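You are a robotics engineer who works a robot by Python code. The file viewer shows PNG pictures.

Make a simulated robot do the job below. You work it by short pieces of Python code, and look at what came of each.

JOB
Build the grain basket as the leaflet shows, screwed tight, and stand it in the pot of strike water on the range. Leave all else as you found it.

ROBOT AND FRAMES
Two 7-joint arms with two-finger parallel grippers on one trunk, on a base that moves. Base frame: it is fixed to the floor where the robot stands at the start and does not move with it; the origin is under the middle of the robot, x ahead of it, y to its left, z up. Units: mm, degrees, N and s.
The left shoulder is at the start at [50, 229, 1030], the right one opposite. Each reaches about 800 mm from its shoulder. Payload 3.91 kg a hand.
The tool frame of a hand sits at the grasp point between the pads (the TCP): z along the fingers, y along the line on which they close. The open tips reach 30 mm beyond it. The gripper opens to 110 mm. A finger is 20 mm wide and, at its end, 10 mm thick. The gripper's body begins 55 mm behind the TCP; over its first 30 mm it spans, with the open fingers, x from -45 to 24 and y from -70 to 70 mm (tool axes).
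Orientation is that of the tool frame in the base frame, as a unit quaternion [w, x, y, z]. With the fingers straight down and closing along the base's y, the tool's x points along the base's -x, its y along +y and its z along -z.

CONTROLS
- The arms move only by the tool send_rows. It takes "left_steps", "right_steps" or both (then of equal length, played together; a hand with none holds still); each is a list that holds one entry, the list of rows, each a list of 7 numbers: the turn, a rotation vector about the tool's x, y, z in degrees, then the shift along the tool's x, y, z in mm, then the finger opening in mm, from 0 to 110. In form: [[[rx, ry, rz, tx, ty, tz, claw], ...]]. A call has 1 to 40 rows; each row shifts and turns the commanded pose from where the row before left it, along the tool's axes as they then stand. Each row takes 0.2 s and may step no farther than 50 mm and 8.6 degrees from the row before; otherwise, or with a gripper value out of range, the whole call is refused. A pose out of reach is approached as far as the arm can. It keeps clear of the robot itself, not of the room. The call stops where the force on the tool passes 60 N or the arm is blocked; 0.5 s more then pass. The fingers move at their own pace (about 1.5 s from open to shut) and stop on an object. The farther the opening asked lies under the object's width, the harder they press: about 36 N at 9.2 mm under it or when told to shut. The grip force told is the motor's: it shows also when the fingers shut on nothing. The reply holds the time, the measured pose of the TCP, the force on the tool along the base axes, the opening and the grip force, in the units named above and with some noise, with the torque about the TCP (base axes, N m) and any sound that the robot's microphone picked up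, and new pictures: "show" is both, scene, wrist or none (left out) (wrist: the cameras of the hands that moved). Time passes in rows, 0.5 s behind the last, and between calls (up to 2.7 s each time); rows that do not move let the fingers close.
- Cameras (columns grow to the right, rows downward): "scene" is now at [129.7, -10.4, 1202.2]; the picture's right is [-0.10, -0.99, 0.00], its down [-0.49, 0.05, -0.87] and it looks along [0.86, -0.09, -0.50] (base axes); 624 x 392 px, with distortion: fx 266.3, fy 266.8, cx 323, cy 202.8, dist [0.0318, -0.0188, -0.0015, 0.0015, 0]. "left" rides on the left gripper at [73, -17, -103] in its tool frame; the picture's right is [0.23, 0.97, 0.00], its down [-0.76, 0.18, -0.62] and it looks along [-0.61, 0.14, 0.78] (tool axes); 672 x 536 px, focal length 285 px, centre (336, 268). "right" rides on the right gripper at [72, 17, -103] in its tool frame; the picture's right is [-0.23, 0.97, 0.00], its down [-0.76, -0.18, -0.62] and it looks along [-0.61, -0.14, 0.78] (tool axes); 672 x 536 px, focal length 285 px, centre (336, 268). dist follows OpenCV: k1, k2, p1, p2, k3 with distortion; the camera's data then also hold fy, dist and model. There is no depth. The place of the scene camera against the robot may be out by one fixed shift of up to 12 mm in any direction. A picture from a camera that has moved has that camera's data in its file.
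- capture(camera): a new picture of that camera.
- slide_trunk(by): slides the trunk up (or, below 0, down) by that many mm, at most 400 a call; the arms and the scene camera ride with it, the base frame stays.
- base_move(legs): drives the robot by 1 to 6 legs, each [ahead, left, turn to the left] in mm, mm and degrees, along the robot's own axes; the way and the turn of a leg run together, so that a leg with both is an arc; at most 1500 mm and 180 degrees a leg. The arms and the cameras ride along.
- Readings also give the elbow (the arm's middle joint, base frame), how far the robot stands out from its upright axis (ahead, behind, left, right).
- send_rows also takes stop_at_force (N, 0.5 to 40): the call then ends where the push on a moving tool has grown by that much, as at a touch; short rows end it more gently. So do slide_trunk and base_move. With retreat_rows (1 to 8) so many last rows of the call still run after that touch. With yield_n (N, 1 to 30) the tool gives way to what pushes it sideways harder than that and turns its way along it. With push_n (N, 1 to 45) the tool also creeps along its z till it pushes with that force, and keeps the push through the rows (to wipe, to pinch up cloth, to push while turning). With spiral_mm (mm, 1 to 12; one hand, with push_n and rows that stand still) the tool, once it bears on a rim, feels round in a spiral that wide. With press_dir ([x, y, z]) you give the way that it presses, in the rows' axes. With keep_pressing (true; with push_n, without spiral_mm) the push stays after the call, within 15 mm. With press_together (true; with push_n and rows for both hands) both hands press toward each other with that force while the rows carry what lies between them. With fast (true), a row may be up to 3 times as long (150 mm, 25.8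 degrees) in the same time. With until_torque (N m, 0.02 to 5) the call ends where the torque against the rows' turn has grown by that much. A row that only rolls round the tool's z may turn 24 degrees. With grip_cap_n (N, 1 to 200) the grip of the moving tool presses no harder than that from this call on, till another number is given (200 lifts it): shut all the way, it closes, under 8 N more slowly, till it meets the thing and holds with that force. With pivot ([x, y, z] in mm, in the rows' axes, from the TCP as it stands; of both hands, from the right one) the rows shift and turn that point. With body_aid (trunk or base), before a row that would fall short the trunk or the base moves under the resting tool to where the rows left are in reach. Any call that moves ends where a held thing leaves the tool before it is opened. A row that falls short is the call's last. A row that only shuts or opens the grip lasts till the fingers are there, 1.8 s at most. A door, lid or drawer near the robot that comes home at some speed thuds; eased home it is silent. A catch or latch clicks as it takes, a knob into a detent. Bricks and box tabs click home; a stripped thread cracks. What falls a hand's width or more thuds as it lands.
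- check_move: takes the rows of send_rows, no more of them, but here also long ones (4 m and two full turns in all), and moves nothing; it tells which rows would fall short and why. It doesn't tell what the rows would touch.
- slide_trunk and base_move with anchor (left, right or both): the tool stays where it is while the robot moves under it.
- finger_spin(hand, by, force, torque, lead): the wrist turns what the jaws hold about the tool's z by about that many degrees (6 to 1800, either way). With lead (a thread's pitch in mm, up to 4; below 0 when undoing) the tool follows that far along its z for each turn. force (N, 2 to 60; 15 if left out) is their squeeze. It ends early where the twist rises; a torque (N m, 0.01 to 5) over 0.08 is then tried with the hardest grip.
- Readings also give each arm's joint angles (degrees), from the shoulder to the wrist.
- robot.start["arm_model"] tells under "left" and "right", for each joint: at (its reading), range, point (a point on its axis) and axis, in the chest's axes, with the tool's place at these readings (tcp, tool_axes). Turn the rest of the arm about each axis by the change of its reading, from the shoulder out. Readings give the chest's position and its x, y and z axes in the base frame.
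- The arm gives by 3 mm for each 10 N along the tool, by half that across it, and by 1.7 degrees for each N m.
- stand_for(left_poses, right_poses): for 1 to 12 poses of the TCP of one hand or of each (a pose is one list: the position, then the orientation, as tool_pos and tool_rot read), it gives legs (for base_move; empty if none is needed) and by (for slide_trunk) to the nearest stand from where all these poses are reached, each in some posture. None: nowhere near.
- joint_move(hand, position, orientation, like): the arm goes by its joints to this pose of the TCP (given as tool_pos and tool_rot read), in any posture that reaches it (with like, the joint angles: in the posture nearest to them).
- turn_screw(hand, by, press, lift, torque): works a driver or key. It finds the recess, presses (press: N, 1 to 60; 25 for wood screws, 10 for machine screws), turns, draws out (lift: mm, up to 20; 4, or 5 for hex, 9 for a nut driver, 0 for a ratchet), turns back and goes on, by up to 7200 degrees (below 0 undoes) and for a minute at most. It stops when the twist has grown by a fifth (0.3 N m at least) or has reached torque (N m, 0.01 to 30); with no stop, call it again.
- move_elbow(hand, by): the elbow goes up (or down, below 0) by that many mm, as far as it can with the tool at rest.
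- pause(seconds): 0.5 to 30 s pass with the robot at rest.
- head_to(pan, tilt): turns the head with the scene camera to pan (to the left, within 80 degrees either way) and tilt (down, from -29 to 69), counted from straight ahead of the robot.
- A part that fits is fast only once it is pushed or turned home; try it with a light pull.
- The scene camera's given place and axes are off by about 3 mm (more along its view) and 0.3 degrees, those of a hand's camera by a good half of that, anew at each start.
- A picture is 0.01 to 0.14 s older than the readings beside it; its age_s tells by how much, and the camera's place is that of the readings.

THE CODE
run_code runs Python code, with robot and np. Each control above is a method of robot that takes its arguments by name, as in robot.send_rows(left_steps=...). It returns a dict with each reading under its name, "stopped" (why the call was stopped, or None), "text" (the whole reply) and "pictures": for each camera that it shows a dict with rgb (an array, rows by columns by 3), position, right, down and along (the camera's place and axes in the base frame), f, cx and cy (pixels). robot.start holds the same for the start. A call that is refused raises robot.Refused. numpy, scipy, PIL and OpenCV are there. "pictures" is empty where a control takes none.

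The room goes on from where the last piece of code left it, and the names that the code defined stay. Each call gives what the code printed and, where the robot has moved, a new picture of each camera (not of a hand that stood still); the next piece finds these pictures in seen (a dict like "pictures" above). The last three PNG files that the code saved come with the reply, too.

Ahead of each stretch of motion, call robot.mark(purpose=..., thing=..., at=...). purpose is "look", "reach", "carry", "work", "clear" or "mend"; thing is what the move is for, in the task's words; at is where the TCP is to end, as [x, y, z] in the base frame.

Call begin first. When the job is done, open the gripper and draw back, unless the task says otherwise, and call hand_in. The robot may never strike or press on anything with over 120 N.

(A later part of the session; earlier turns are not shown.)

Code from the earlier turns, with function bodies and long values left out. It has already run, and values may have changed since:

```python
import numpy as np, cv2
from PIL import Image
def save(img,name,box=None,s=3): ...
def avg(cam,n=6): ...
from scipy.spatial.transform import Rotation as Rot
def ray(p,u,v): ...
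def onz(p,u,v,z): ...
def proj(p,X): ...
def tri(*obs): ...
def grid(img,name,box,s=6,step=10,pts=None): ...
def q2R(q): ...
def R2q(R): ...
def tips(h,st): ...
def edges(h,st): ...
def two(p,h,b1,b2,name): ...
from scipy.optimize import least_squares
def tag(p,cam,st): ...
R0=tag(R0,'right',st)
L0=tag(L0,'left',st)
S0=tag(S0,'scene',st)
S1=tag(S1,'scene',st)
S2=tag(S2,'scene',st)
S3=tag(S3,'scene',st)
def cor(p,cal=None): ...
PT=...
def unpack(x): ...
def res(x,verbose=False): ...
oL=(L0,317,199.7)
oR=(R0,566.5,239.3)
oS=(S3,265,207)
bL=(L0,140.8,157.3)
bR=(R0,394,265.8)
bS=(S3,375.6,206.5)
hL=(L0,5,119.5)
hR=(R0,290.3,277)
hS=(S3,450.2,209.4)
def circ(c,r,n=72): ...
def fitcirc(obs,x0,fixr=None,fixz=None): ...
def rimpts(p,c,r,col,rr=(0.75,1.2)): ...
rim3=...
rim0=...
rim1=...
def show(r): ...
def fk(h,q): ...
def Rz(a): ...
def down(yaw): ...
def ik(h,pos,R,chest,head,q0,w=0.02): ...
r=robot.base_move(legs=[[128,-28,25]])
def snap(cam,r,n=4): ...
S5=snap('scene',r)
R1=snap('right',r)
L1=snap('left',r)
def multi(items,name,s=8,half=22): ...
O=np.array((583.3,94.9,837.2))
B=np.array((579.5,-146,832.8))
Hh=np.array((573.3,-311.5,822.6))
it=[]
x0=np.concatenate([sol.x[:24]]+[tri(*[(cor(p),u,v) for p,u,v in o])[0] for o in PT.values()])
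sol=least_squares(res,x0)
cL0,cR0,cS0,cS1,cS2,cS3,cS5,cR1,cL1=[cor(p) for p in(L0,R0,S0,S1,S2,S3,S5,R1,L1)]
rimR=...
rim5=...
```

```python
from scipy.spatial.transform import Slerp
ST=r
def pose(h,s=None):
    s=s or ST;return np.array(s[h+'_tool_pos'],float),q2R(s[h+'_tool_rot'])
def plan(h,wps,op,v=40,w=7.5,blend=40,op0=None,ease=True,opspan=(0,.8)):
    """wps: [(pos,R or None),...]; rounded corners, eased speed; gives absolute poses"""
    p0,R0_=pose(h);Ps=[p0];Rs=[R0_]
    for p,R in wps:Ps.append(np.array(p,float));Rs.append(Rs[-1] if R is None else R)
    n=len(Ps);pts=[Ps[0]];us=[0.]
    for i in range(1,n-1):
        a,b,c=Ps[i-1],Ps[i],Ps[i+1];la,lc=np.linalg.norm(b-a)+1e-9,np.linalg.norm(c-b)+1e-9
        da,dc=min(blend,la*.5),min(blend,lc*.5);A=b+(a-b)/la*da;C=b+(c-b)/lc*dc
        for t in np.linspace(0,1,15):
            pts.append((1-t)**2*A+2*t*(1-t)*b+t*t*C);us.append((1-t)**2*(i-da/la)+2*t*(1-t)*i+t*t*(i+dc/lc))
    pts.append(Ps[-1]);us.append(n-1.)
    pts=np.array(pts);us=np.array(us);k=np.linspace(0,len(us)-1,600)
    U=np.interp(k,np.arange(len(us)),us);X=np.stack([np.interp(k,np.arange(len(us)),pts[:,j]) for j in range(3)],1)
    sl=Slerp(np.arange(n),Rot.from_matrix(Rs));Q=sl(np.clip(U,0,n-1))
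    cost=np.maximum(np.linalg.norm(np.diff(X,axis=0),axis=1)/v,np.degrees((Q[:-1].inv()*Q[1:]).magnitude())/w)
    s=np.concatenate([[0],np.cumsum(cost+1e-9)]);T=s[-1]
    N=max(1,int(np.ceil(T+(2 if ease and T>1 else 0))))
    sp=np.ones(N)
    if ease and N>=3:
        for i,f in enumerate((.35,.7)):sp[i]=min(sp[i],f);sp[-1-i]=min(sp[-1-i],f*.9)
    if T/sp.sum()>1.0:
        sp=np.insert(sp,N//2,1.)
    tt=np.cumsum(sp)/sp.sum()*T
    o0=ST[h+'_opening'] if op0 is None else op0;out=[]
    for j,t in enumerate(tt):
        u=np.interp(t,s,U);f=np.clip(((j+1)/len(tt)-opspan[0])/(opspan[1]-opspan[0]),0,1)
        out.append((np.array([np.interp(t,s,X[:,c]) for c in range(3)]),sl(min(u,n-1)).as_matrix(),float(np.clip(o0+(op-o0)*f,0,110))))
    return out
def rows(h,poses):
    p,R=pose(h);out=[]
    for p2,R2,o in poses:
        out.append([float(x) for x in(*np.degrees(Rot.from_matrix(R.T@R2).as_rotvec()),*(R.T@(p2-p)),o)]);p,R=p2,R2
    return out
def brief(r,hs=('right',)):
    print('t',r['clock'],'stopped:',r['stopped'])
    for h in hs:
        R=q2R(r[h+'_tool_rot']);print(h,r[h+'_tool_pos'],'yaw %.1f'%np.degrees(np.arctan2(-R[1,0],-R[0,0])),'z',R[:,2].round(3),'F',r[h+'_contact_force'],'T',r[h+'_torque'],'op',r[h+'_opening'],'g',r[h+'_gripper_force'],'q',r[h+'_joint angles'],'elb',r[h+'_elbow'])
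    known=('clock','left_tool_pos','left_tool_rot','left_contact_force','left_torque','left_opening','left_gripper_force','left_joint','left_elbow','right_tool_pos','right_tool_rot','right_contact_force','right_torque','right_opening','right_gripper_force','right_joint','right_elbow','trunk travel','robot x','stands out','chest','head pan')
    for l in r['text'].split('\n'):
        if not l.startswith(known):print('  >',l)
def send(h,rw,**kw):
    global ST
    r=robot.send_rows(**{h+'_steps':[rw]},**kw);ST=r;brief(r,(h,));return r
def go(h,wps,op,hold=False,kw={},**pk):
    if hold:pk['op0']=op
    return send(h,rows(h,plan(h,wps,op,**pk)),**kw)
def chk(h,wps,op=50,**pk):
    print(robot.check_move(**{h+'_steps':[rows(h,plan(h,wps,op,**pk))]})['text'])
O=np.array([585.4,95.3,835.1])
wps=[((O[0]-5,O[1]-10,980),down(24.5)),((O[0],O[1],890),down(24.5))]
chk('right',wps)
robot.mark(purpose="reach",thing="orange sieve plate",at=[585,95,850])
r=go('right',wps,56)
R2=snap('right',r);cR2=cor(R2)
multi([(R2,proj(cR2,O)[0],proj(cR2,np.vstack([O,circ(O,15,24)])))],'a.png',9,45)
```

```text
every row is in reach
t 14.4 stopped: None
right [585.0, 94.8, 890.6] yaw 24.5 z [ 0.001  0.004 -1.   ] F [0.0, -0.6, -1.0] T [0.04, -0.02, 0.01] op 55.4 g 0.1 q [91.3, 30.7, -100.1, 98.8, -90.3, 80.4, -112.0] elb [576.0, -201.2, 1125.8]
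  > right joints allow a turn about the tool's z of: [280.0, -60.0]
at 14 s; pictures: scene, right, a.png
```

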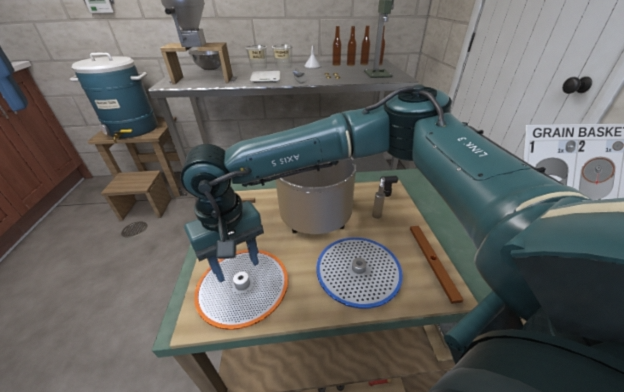

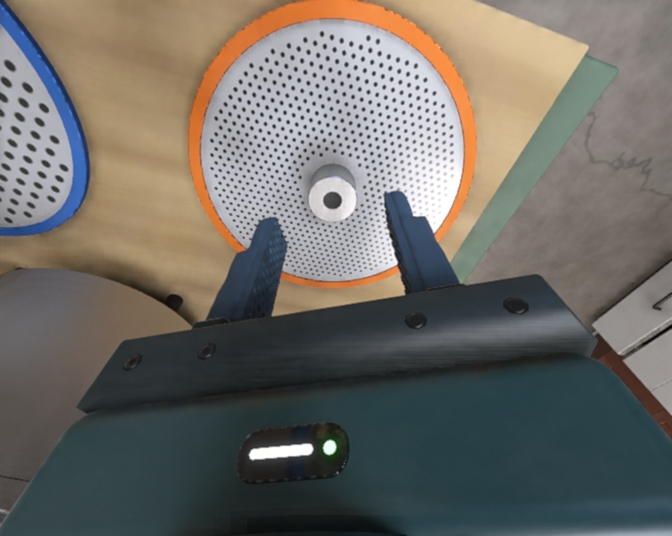

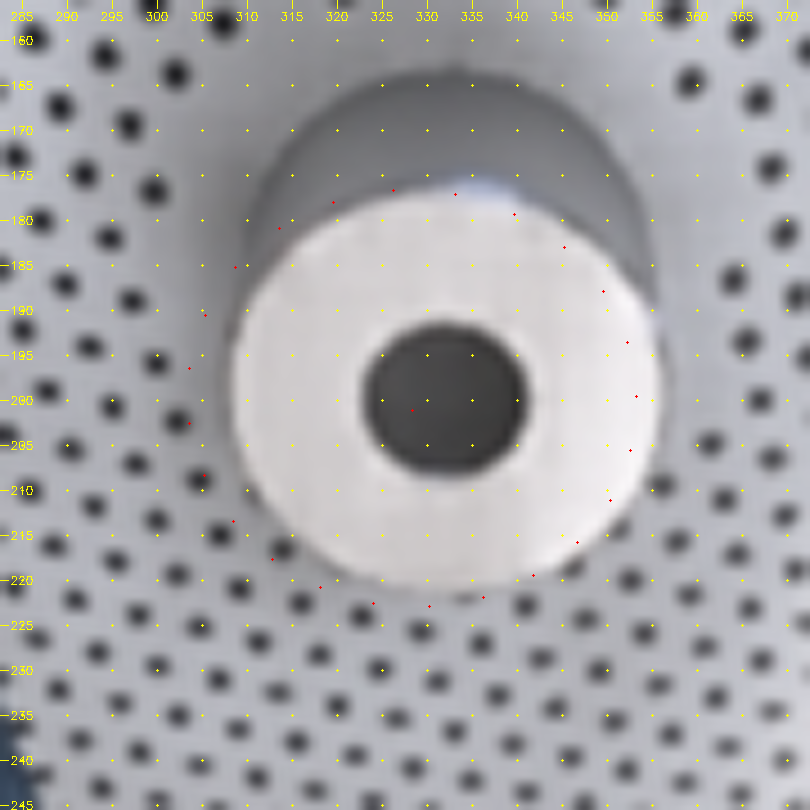

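```python
print(tri((cR1,405,158.7),(cR2,332.1,199.8),(cS5,240.1,277.3),(cL1,196.2,52.1)), onz(cR2,332.1,199.8,835))
robot.mark(purpose="look",thing="leaflet",at=[585,95,890])
r=robot.head_to(pan=-72,tilt=26);ST=r
S6=snap('scene',r,8)
save(S6,'a.png',(290,110,520,290),6)
```

```text
(array([585.3,  95.6, 835.7]), [0.0, 2.2, 1.4, 0.9]) [584.22941867  97.41619347 835.        ]
at 16 s; pictures: scene, a.png
```

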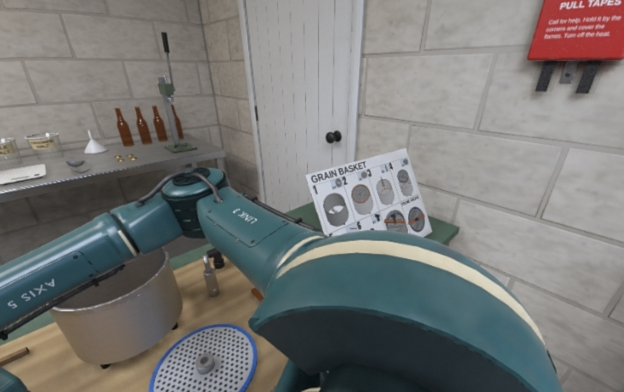

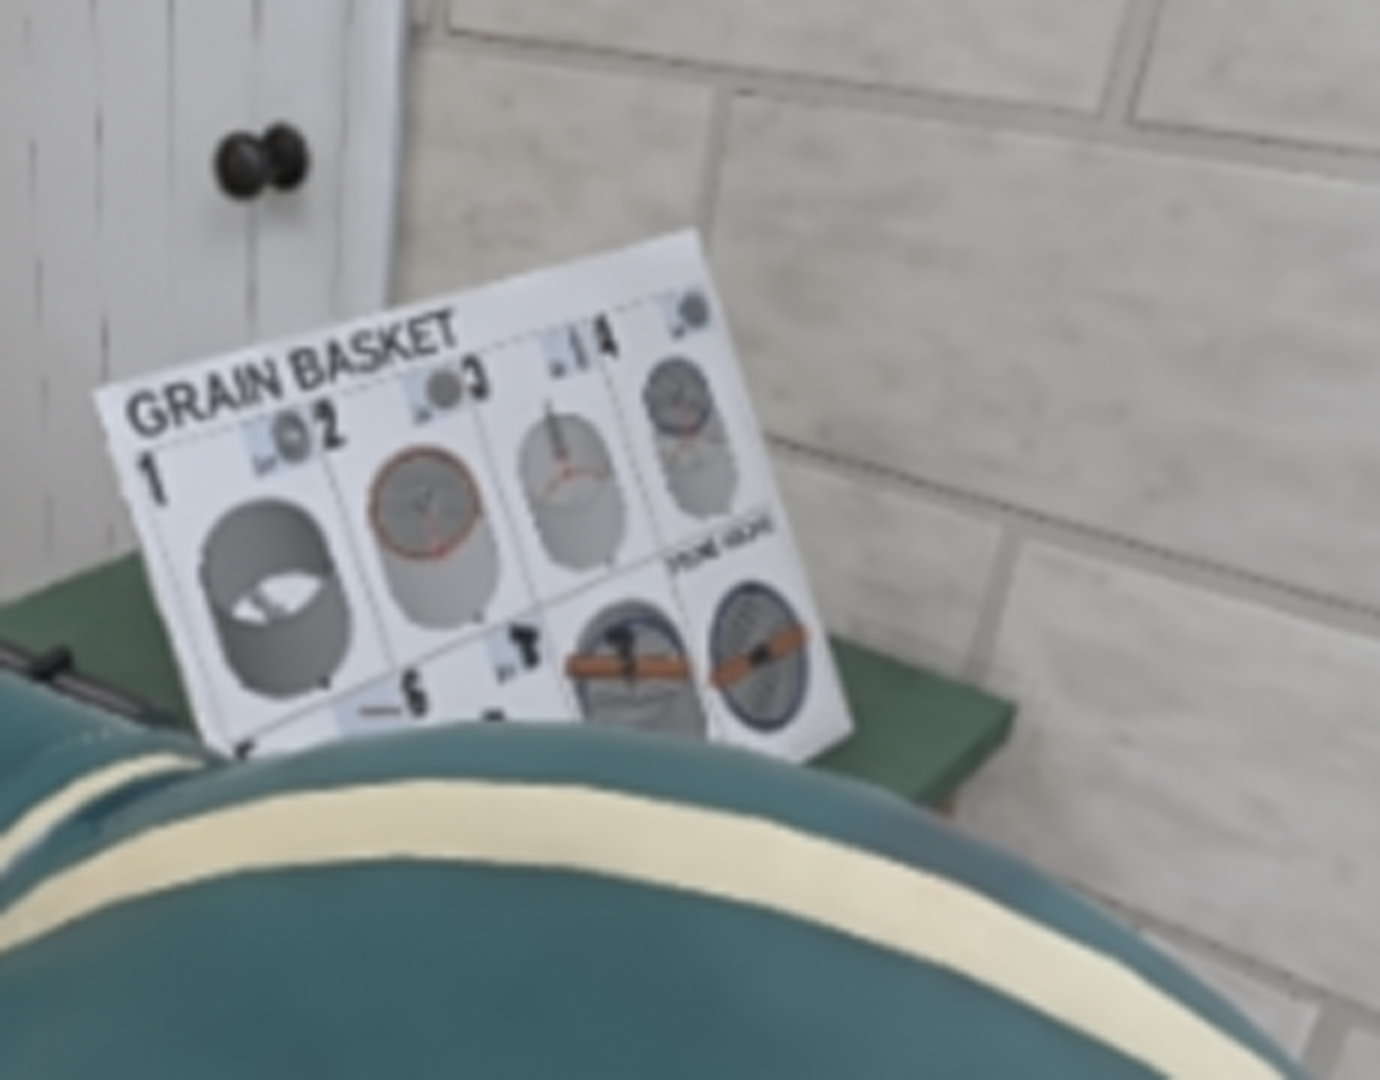

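```python
robot.mark(purpose="reach",thing="orange sieve plate",at=[584,97,850])
r=robot.head_to(pan=-35,tilt=40);ST=r
ps=plan('right',[((584.3,97.3,850),down(24.5))],42,v=18)
ps+= [(ps[-1][0],ps[-1][1],0)]
r=send('right',rows('right',ps))
R3=snap('right',r);cR3=cor(R3)
```

```text
t 19.1 stopped: None
right [585.2, 97.0, 847.3] yaw 24.5 z [-0.001 -0.006 -1.   ] F [0.4, 0.3, 0.8] T [0.07, 0.02, -0.05] op 29.2 g 36.1 q [86.8, 29.1, -102.2, 96.0, -94.3, 77.0, -112.3] elb [579.2, -193.0, 1107.9]
  > right joints allow a turn about the tool's z of: [280.0, -60.0]
at 19 s; pictures: scene, right
```

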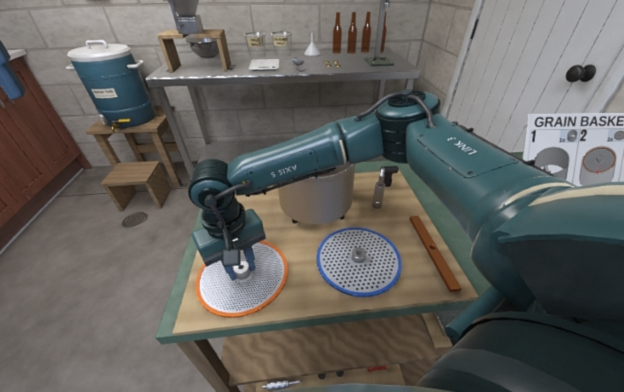

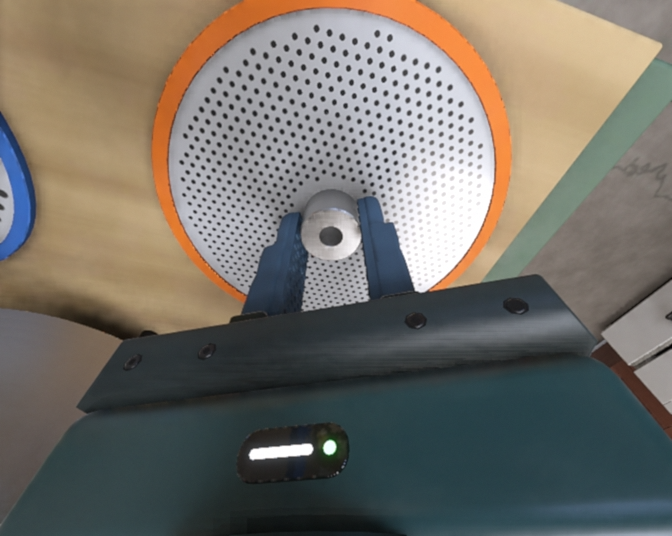

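```python
def intool(p,u,v,zt):
    o,d=ray(p,u,v);o=(o-p['tp'])@p['tR'];d=d@p['tR'];return o+d*(zt-o[2])/d[2]
def darkblob(p,c,half=14):
    g=p['rgb'].astype(float).mean(2);x0,y0=int(c[0])-half,int(c[1])-half;w=g[y0:y0+2*half+1,x0:x0+2*half+1]
    th=(w.min()+np.percentile(w,85))/2;m=(w<th).astype(np.uint8);n,l,s,cen=cv2.connectedComponentsWithStats(m);k=l[half,half]
    return cen[k]+(x0,y0),np.sqrt(s[k,4]/np.pi)
c,rad=darkblob(R3,(331,236),17);print(c,rad,[intool(cR3,*c,z).round(1) for z in(10,12,14)],tri((cR3,*c),(cR2,332.1,199.8),(cR1,405,158.7)))
BC=np.array([773,-85.5,963.3])
robot.mark(purpose="carry",thing="orange sieve plate",at=[773,-85,1015])
r=go('right',[((590,90,1035),None),((BC[0],BC[1],1035),down(24.5)),((BC[0],BC[1],1015),None)],0,hold=True,blend=60)
R4=snap('right',r);cR4=cor(R4)
grid(R4,'a.png',(100,0,560,330),3,20,proj(cR4,circ(BC,92.7,120)))
```

```text
[330.1984127  235.81746032] 10.969099187147178 [array([ 1.2,  1.9, 10. ]), array([-0.1,  1.5, 12. ]), array([-1.3,  1.2, 14. ])] (array([587. ,  98. , 830.1]), [1.1, 0.5, 0.7])
t 22.1 stopped: None
right [772.3, -85.1, 1016.6] yaw 24.6 z [-0.     0.002 -1.   ] F [0.2, 0.0, -1.9] T [0.0, 0.0, 0.0] op 29.2 g 35.9 q [102.6, 47.1, -95.9, 69.9, -83.0, 96.1, -157.3] elb [557.5, -291.0, 1173.5]
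  > right joints allow a turn about the tool's z of: [330.0, -10.0]
at 22 s; pictures: scene, right, a.png
```

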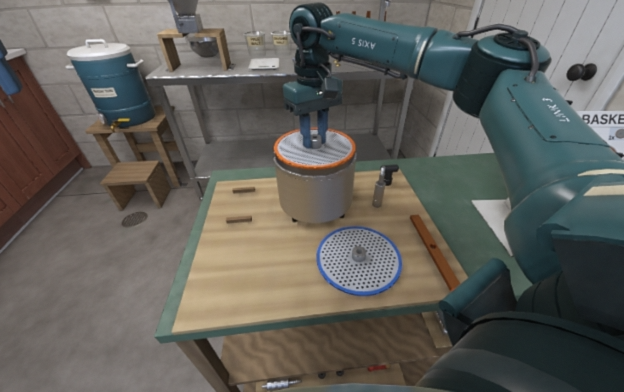

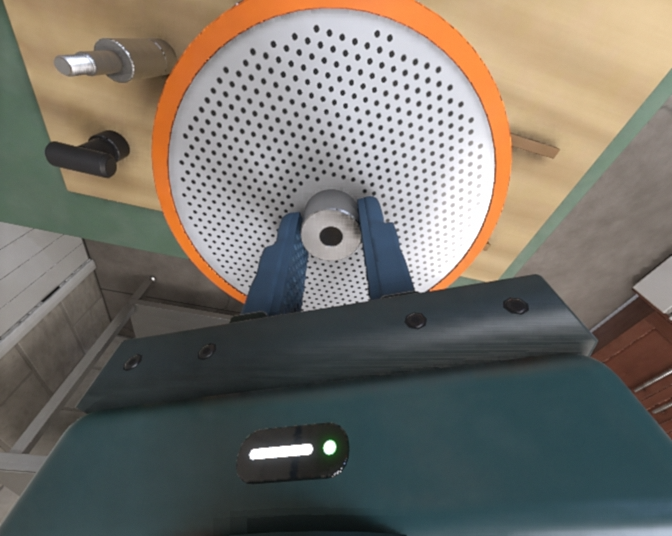

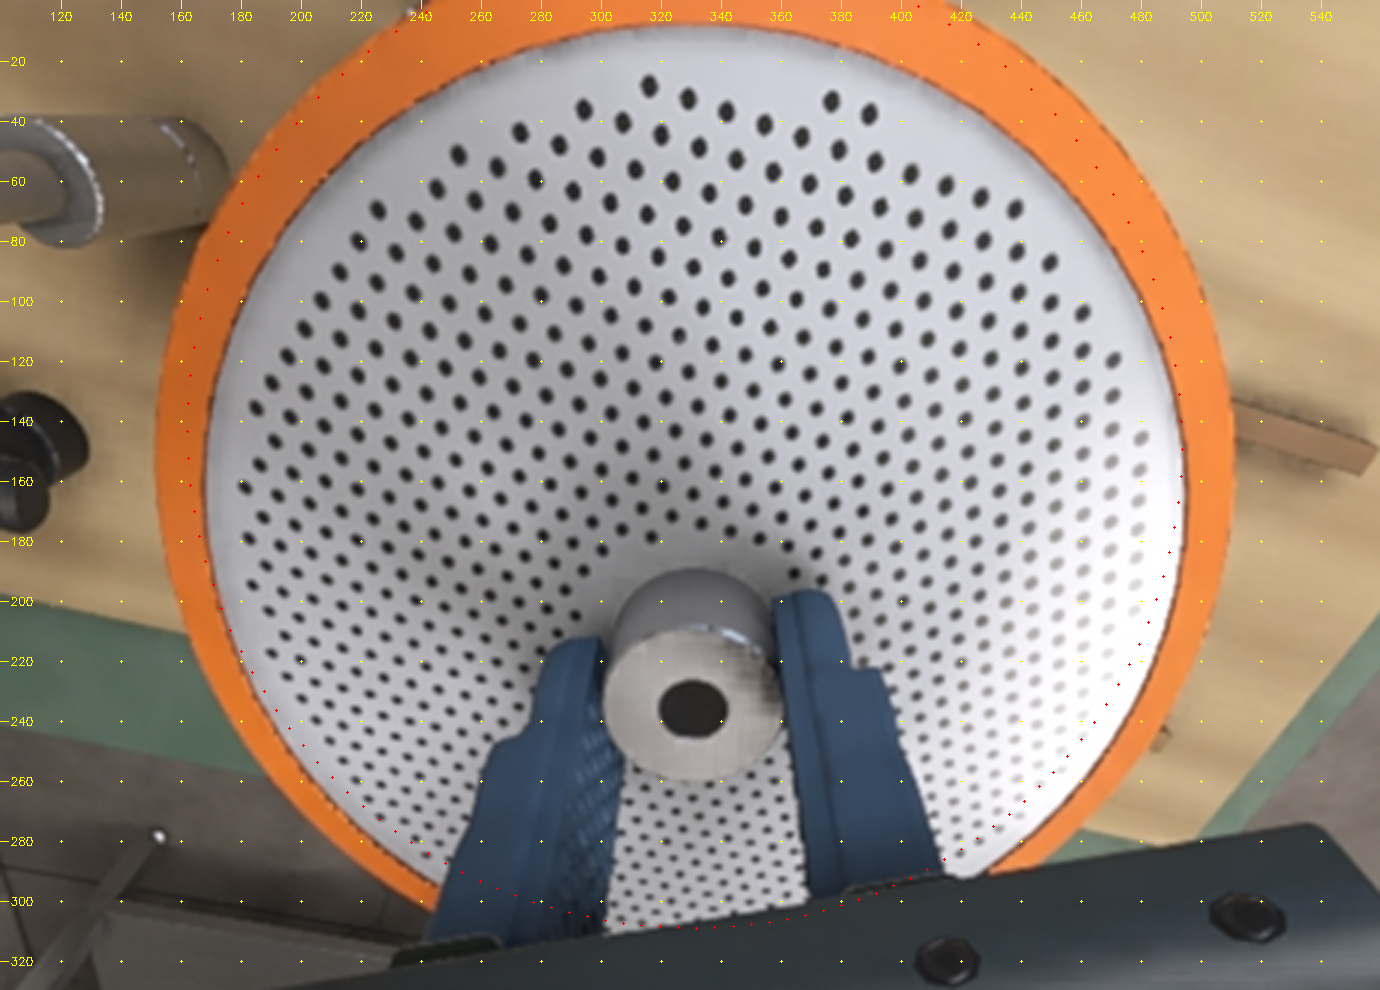

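```python
def edges2(p,op):
    w=op/2;E=[]
    for s in(1,-1):
        for x in(-9.6,9.6):
            for z in np.arange(-30,31,3):E.append([x,s*w,z])
        for x in np.arange(-9.6,10,2.4):E.append([x,s*w,30.3])
    return p['tp']+np.array(E)@p['tR'].T
grid(R2,'a.png',(240,170,440,330),6,10,proj(cR2,edges2(cR2,55.4)))
grid(R4,'b.png',(240,170,440,330),6,10,proj(cR4,edges2(cR4,29.2)))
S7=snap('scene',r,6);cS7=cor(S7)
tp,tR=pose('right')
grid(S7,'c.png',(260,95,375,200),10,5,proj(cS7,np.vstack([circ(BC,92.7,60),circ(tp+[0,0,-32],89,60)])))
```

```text
at 22 s; pictures: a.png, b.png, c.png
```

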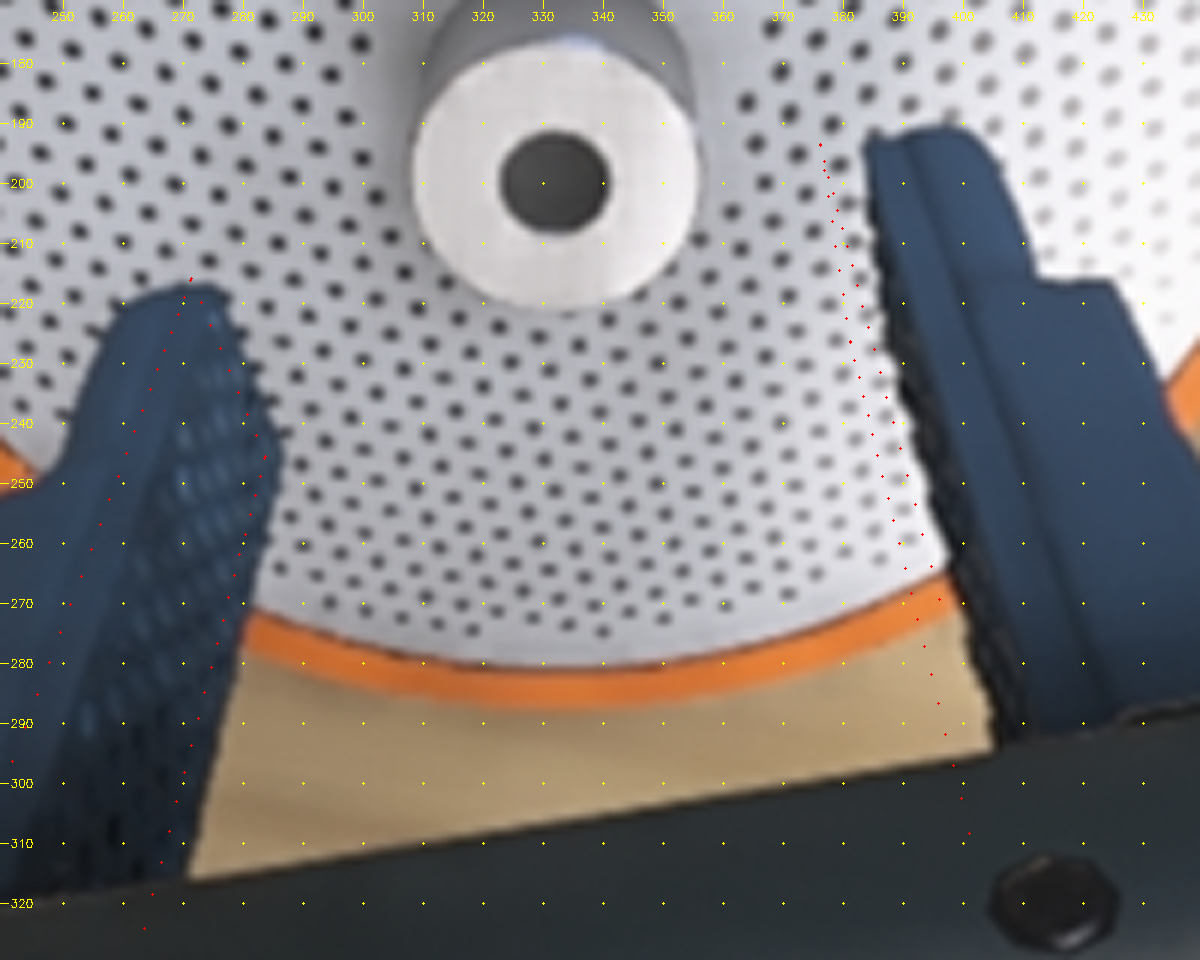

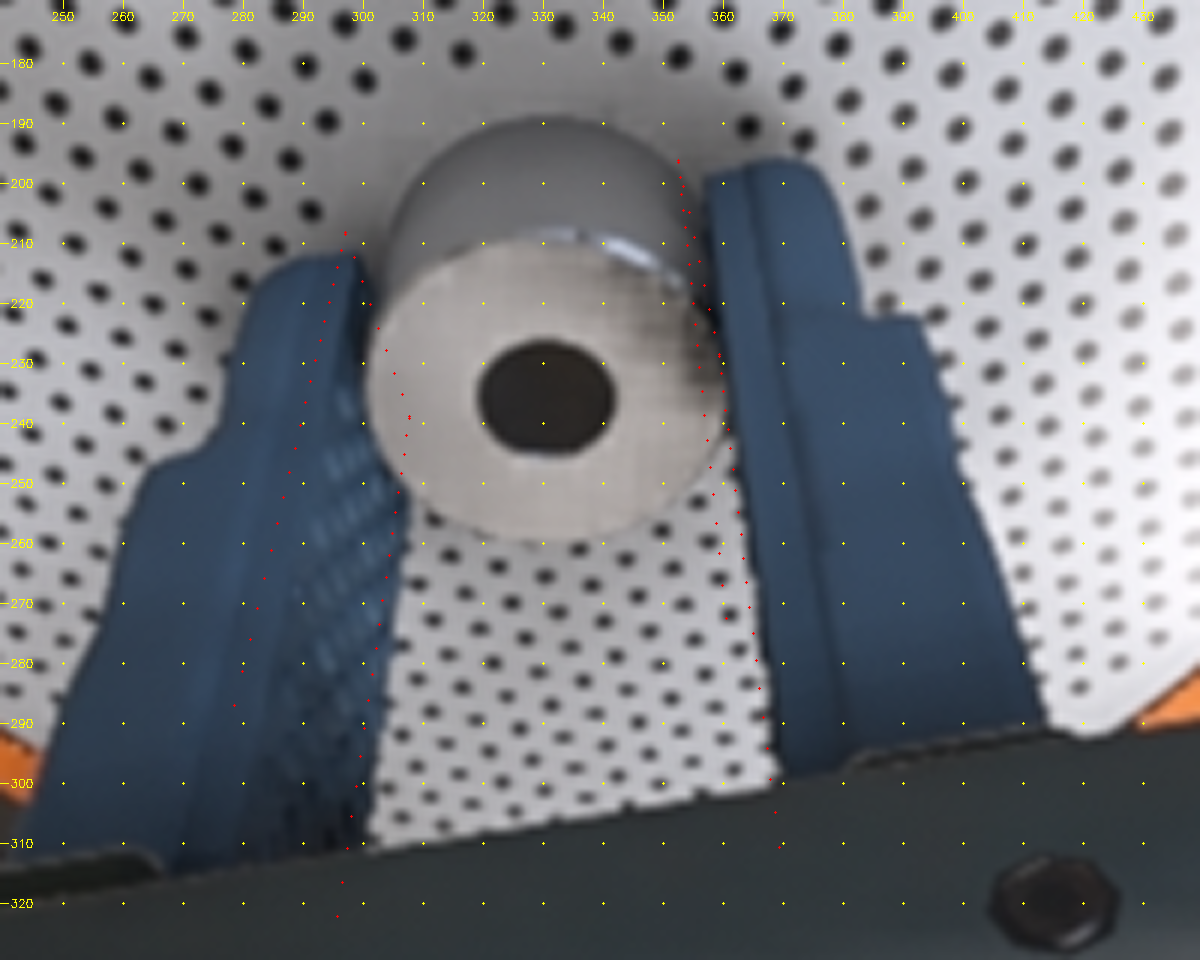

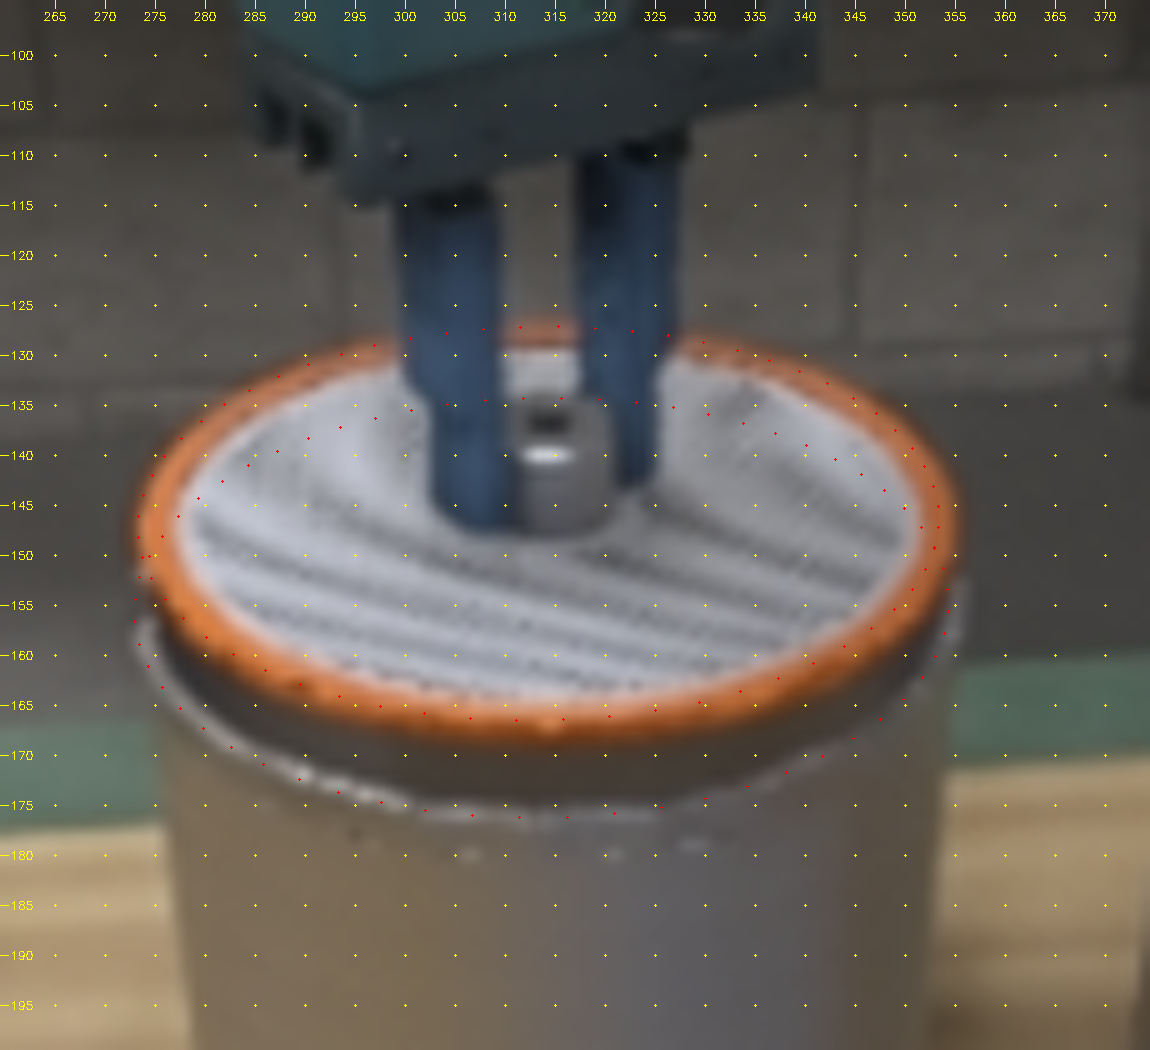

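```python
for n,p in dict(R0=R0,R1=R1,R2=R2,R3=R3,R4=R4).items():
    print(n,((p['position']-p['tp'])@p['tR']).round(2),(p['along']@p['tR']).round(4),(p['right']@p['tR']).round(4))
for i in range(3):
    c=robot.capture(camera='right');p=c['pictures']['right']
    print(c.keys() if i==0 else '');print(c['text'][:300] if i==0 else '')
    if 'right_tool_pos' in c:
        tp,tR=pose('right',c);print(tp,((p['position']-tp)@tR).round(2),(p['along']@tR).round(4),c['clock'])
    else: print(p['position'],p['along'])
```

```text
R0 [  75.27   15.85 -102.38] [-0.6086 -0.1403  0.7811] [-0.228   0.9736 -0.0029]
R1 [  74.45   17.49 -102.45] [-0.6089 -0.1414  0.7806] [-2.268e-01  9.739e-01 -5.000e-04]
R2 [  73.76   18.48 -101.94] [-0.6055 -0.1411  0.7833] [-2.263e-01  9.740e-01  3.000e-04]
R3 [  72.64   17.53 -103.16] [-0.6054 -0.1401  0.7835] [-0.2269  0.974  -0.0011]
R4 [  72.72   17.34 -102.3 ] [-0.6052 -0.1425  0.7831] [-0.228   0.9737  0.0011]
dict_keys(['stopped', 'text', 'taken', 'pictures'])
taken
[ 699.   -99.8 1118.9] [ 0.6093  0.1239 -0.7831]


[ 699.   -99.8 1118.9] [ 0.6093  0.1239 -0.7831]


[ 699.   -99.8 1118.9] [ 0.6093  0.1239 -0.7831]
at 22 s; pictures: none, as the robot has not moved
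```

```python
EXT={}
for h,p in(('right',cR0),('left',cL0)):
    EXT[h]=((p['position']-p['tp'])@p['tR'],p['tR'].T@np.stack([p['right'],p['down'],p['along']],1))
print(EXT)
def tc(p):
    q=dict(p);t,A=EXT[p['cam']];q['position']=p['tp']+p['tR']@t;A=p['tR']@A;q['right'],q['down'],q['along']=A.T;return q
def toolcam(p):
    q=dict(p);t,A=EXT[p['cam']];q['position']=t;q['right'],q['down'],q['along']=A.T;return q
from scipy.ndimage import map_coordinates as mc
def edgepts(p,c,r0,r1,score,th,n=90,last=True):
    out=[];H,W=score.shape
    for t in np.linspace(0,2*np.pi,n,endpoint=False):
        rs=np.linspace(r0,r1,200);X=np.stack([c[0]+rs*np.cos(t),c[1]+rs*np.sin(t),np.full(200,c[2])],1);uv=proj(p,X)
        if (uv[:,0]<1).any() or (uv[:,0]>W-2).any() or (uv[:,1]<1).any() or (uv[:,1]>H-2).any():continue
        v=mc(score,[uv[:,1],uv[:,0]],order=1);k=np.where(v>th)[0]
        if len(k)>10 and k[-1]<195 and k[0]>3:out.append(uv[k[-1] if last else k[0]])
    return out
T4=toolcam(R4);im=R4['rgb'].astype(float);sc=im[...,0]-im[...,1]
po=edgepts(T4,(0,0,32),76,95,sc,55);pi_=edgepts(T4,(0,0,32),76,95,sc,55,last=False)
print(len(po))
for z in(28,30,32,34):print(z,fitcirc([(T4,po)],[0,0,z,90],fixz=z),fitcirc([(T4,pi_)],[0,0,z,90],fixz=z))
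print([onz(T4,330.2,235.8,z).round(1) for z in(10,12,14)])
for n,p,uv in(('R0',R0,(566.5,239.3)),('R1',R1,(405,158.7)),('R2',R2,(332.1,199.8)),('R3',R3,(330.2,235.8))):print(n,onz(tc(p),*uv,835).round(1),onz(cor(p),*uv,835).round(1))
grid(R4,'a.png',(30,20,190,190),7,10)
```

```text
{'right': (array([  73.52344437,   18.97426449, -104.37241242]), array([[-0.22668088, -0.75918393, -0.61012747],
       [ 0.97396411, -0.17869261, -0.13950935],
       [-0.00311202, -0.62586637,  0.7799241 ]])), 'left': (array([  69.76535641,  -16.41559673, -100.37937069]), array([[ 0.22741265, -0.76082861, -0.60780203],
       [ 0.97379562,  0.17919127,  0.14004494],
       [ 0.00236262, -0.62372295,  0.78164193]]))}
54
28 (array([ 4.1,  1.1, 28. , 87. ]), 0.36) (array([ 4.2,  1.2, 28. , 80.1]), 0.18)
30 (array([ 3.1,  0.9, 30. , 88.3]), 0.36) (array([ 3.1,  0.9, 30. , 81.3]), 0.18)
32 (array([ 2. ,  0.6, 32. , 89.7]), 0.37) (array([ 2.1,  0.6, 32. , 82.6]), 0.19)
34 (array([ 1. ,  0.3, 34. , 91. ]), 0.37) (array([ 1. ,  0.4, 34. , 83.8]), 0.19)
[array([ 3.6,  0.3, 10. ]), array([ 2.4, -0.1, 12. ]), array([ 1.2, -0.4, 14. ])]
R0 [584.5  95.  835. ] [584.5  95.  835. ]
R1 [585.   94.9 835. ] [585.4  95.9 835. ]
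R2 [584.8  94.9 835. ] [584.2  97.4 835. ]
R3 [583.2  95.9 835. ] [584.8  98.4 835. ]
at 22 s; pictures: a.png
```

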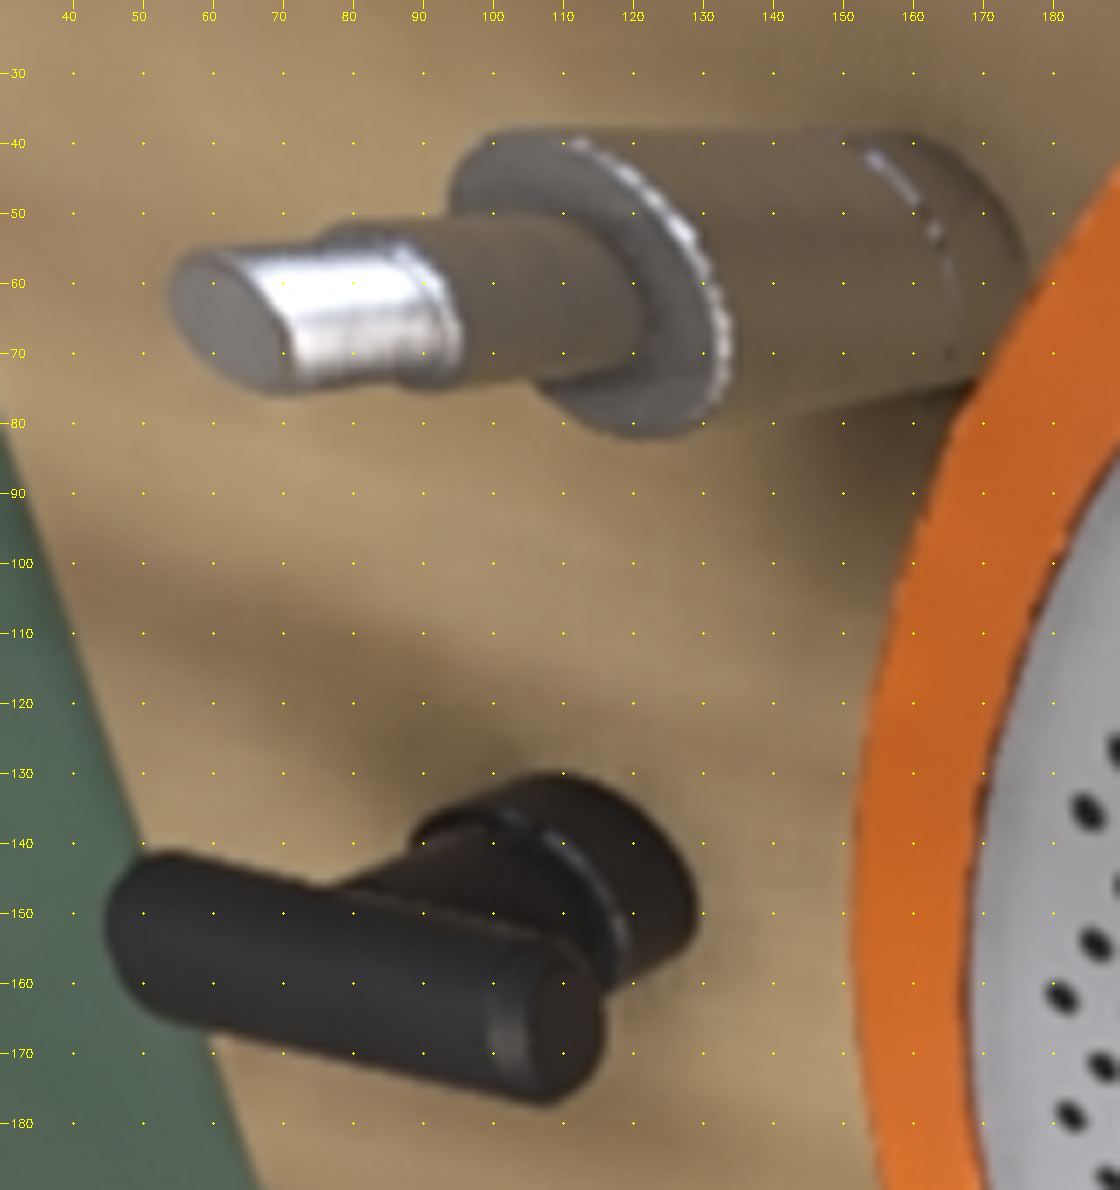

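```python
tR1=tc(R1)
print(fitcirc([(tR1,rimR)],[773,-85,963,93],fixz=963.3),fitcirc([(tR1,rimR),(cS5,rim5)],[773,-85,963,93]))
robot.mark(purpose="carry",thing="orange sieve plate",at=[774,-86,876])
r=go('right',[((774.2,-86,1005),down(24.5)),((774.2,-86,980),None)],0,hold=True,v=6,blend=3,ease=False,kw=dict(stop_at_force=5))
```

```text
(array([ 772.4,  -86.1, 2204.3,   92.5]), 0.45) (array([771.6, -86.5, 964.1,  92.6]), 0.59)
t 24.6 stopped: None
right [775.9, -85.7, 979.7] yaw 24.6 z [-0.     0.002 -1.   ] F [1.3, 0.9, -1.6] T [0.01, -0.05, 0.01] op 28.2 g 36.0 q [98.9, 47.9, -96.5, 71.1, -84.3, 91.9, -157.1] elb [558.1, -294.6, 1158.9]
  > right joints allow a turn about the tool's z of: [330.0, -10.0]
at 25 s; pictures: scene, right
```

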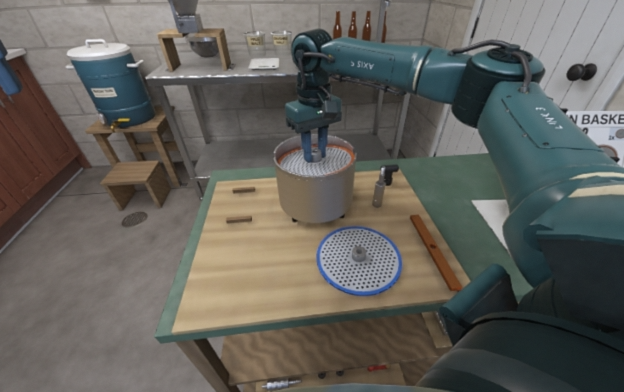

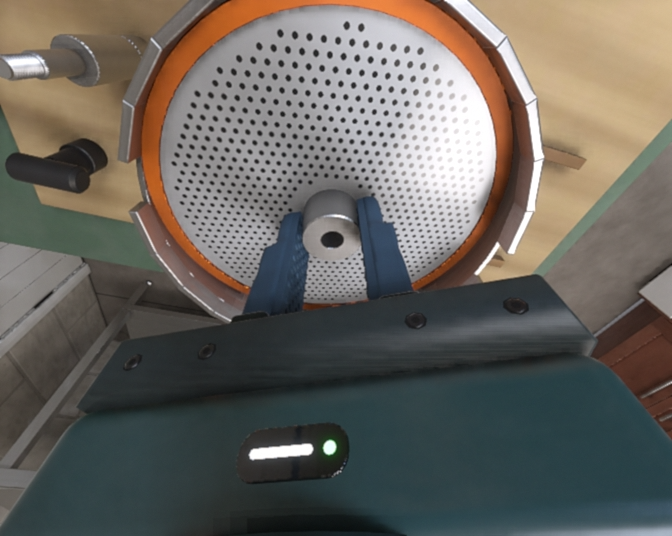

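```python
R5=snap('right',r);T5=toolcam(R5);t5=tc(R5)
def innerpts(p,c0=(332,160)):
    im=p['rgb'].astype(float);sc=(im[...,0]-im[...,2])/(im.sum(2)+1)*3;out=[]
    for t in np.linspace(0,2*np.pi,120,endpoint=False):
        rs=np.arange(100,200,.25);u=c0[0]+rs*np.cos(t);v=c0[1]+rs*np.sin(t);ok=(v>1)
        s=mc(sc,[v[ok],u[ok]],order=1);k=np.where(s>.6)[0]
        if len(k)>8 and k[0]>20 and s[k[0]-16]<.2 and mc(im.mean(2),[[v[k[0]-16]],[u[k[0]-16]]],order=1)[0]>90:out.append((u[k[0]],v[k[0]]))
    return out
def fitplate(T,pts,hub,r=82.6,hh=20):
    def f(x):
        n=Rot.from_rotvec(np.radians([x[3],x[4],0])).apply([0,0,1]);e=[]
        for u,v in pts:
            o,d=ray(T,u,v);X=o+d*((x[:3]-o)@n)/(d@n);e.append(np.linalg.norm(X-x[:3])-r)
        e+=list((proj(T,x[:3]-n*hh)[0]-hub)*1.5);return e
    s=least_squares(f,[0,0,32,0,0],loss='soft_l1');return s.x.round(1),np.abs(s.fun).mean().round(2),len(pts)
h5,_=darkblob(R5,(332,239),17)
print(fitplate(T4,innerpts(R4),(330.2,235.8)),fitplate(T5,innerpts(R5),h5))
grid(R5,'a.png',(100,0,560,330),3,20,proj(t5,circ((772,-86.3,963.6),92.6,120)))
```

```text
(array([ 2.1,  0.2, 32.4, -0.6, -0.3]), np.float64(0.06), 97) (array([ 3.1,  0.3, 32.7, -0.1,  9.1]), np.float64(0.1), 101)
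at 25 s; pictures: a.png
```

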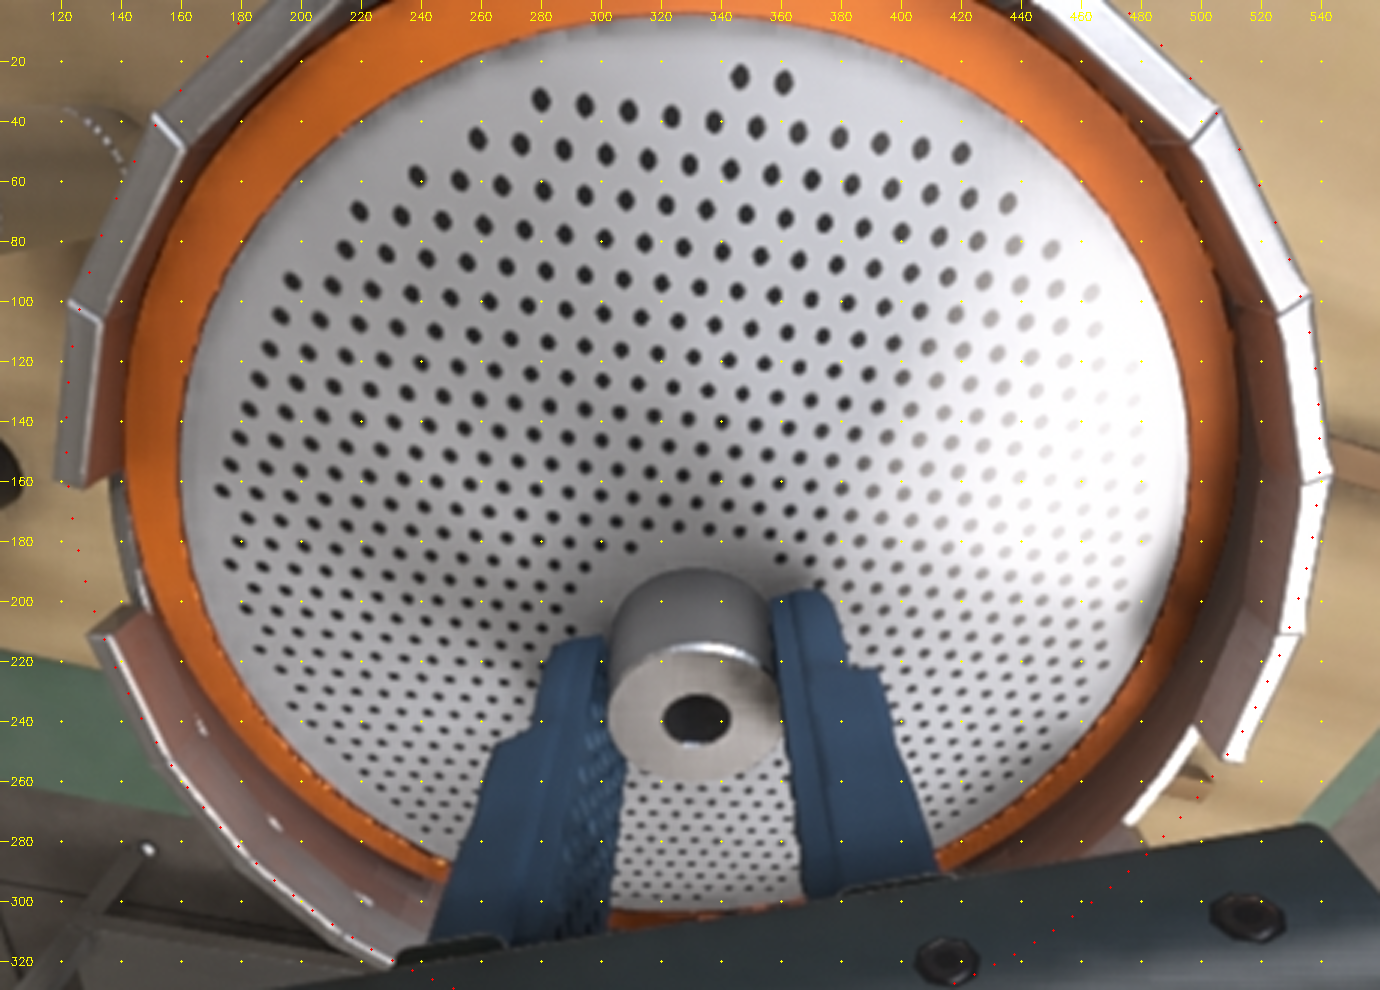

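```python
vin=[(161.5,49),(133.5,106.5),(128,162.5),(138,213),(497,47.5),(526,104.5),(533.5,160.5),(526,211),(507.5,251)]
vout=[(150.5,37),(122,99),(117,160),(128,211),(506,36),(536.5,98),(543.5,157),(534,210.5),(514,253)]
for z in(961,963.5,966):
    a=fitcirc([(t5,vin)],[773,-85,z,93],fixz=z);b=fitcirc([(t5,vout)],[773,-85,z,93],fixz=z);print(z,a,b)
    c=a[0][:2];print([round(float(np.degrees(np.arctan2(*(onz(t5,u,v,z)[:2]-c)[::-1]))),1) for u,v in vin])
print('notch floor',[(z,np.hypot(*(onz(t5,498,243,z)[:2]-[772.5,-86.3])).round(1),np.hypot(*(onz(t5,140,180,z)[:2]-[772.5,-86.3])).round(1)) for z in(948,951,953,955,957)])
tp,tR=pose('right');print('plate centre',tp+tR@[3.1,.3,32.7])
S8=snap('scene',r,6);cS8=cor(S8)
grid(S8,'a.png',(260,115,375,235),10,5,proj(cS8,circ(BC,92.7,60)))
```

```text
961 (array([776.1, -85.3, 959.8,  93.5]), 0.13) (array([ 776.7,  -85.5, -278.7,   97.7]), 0.1)
[-130.4, -115.4, -100.7, -85.6, 153.9, 139.0, 124.1, 108.9, 94.5]
963.5 (array([774.6, -85.6, 961.4,  91.6]), 0.13) (array([ 775.2,  -85.7, -278.1,   95.7]), 0.1)
[-130.4, -115.4, -100.7, -85.6, 153.9, 139.0, 124.1, 108.9, 94.5]
966 (array([773.1, -85.9, 964.9,  89.7]), 0.12) (array([773.6, -86. , 966. ,  93.7]), 0.1)
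[-130.4, -115.4, -100.7, -85.6, 153.9, 139.0, 124.1, 108.9, 94.5]
notch floor [(948, np.float64(97.0), np.float64(95.4)), (951, np.float64(94.6), np.float64(93.6)), (953, np.float64(93.0), np.float64(92.4)), (955, np.float64(91.4), np.float64(91.3)), (957, np.float64(89.9), np.float64(90.1))]
plate centre [772.94251139 -86.65367902 946.99933093]
at 25 s; pictures: a.png
```

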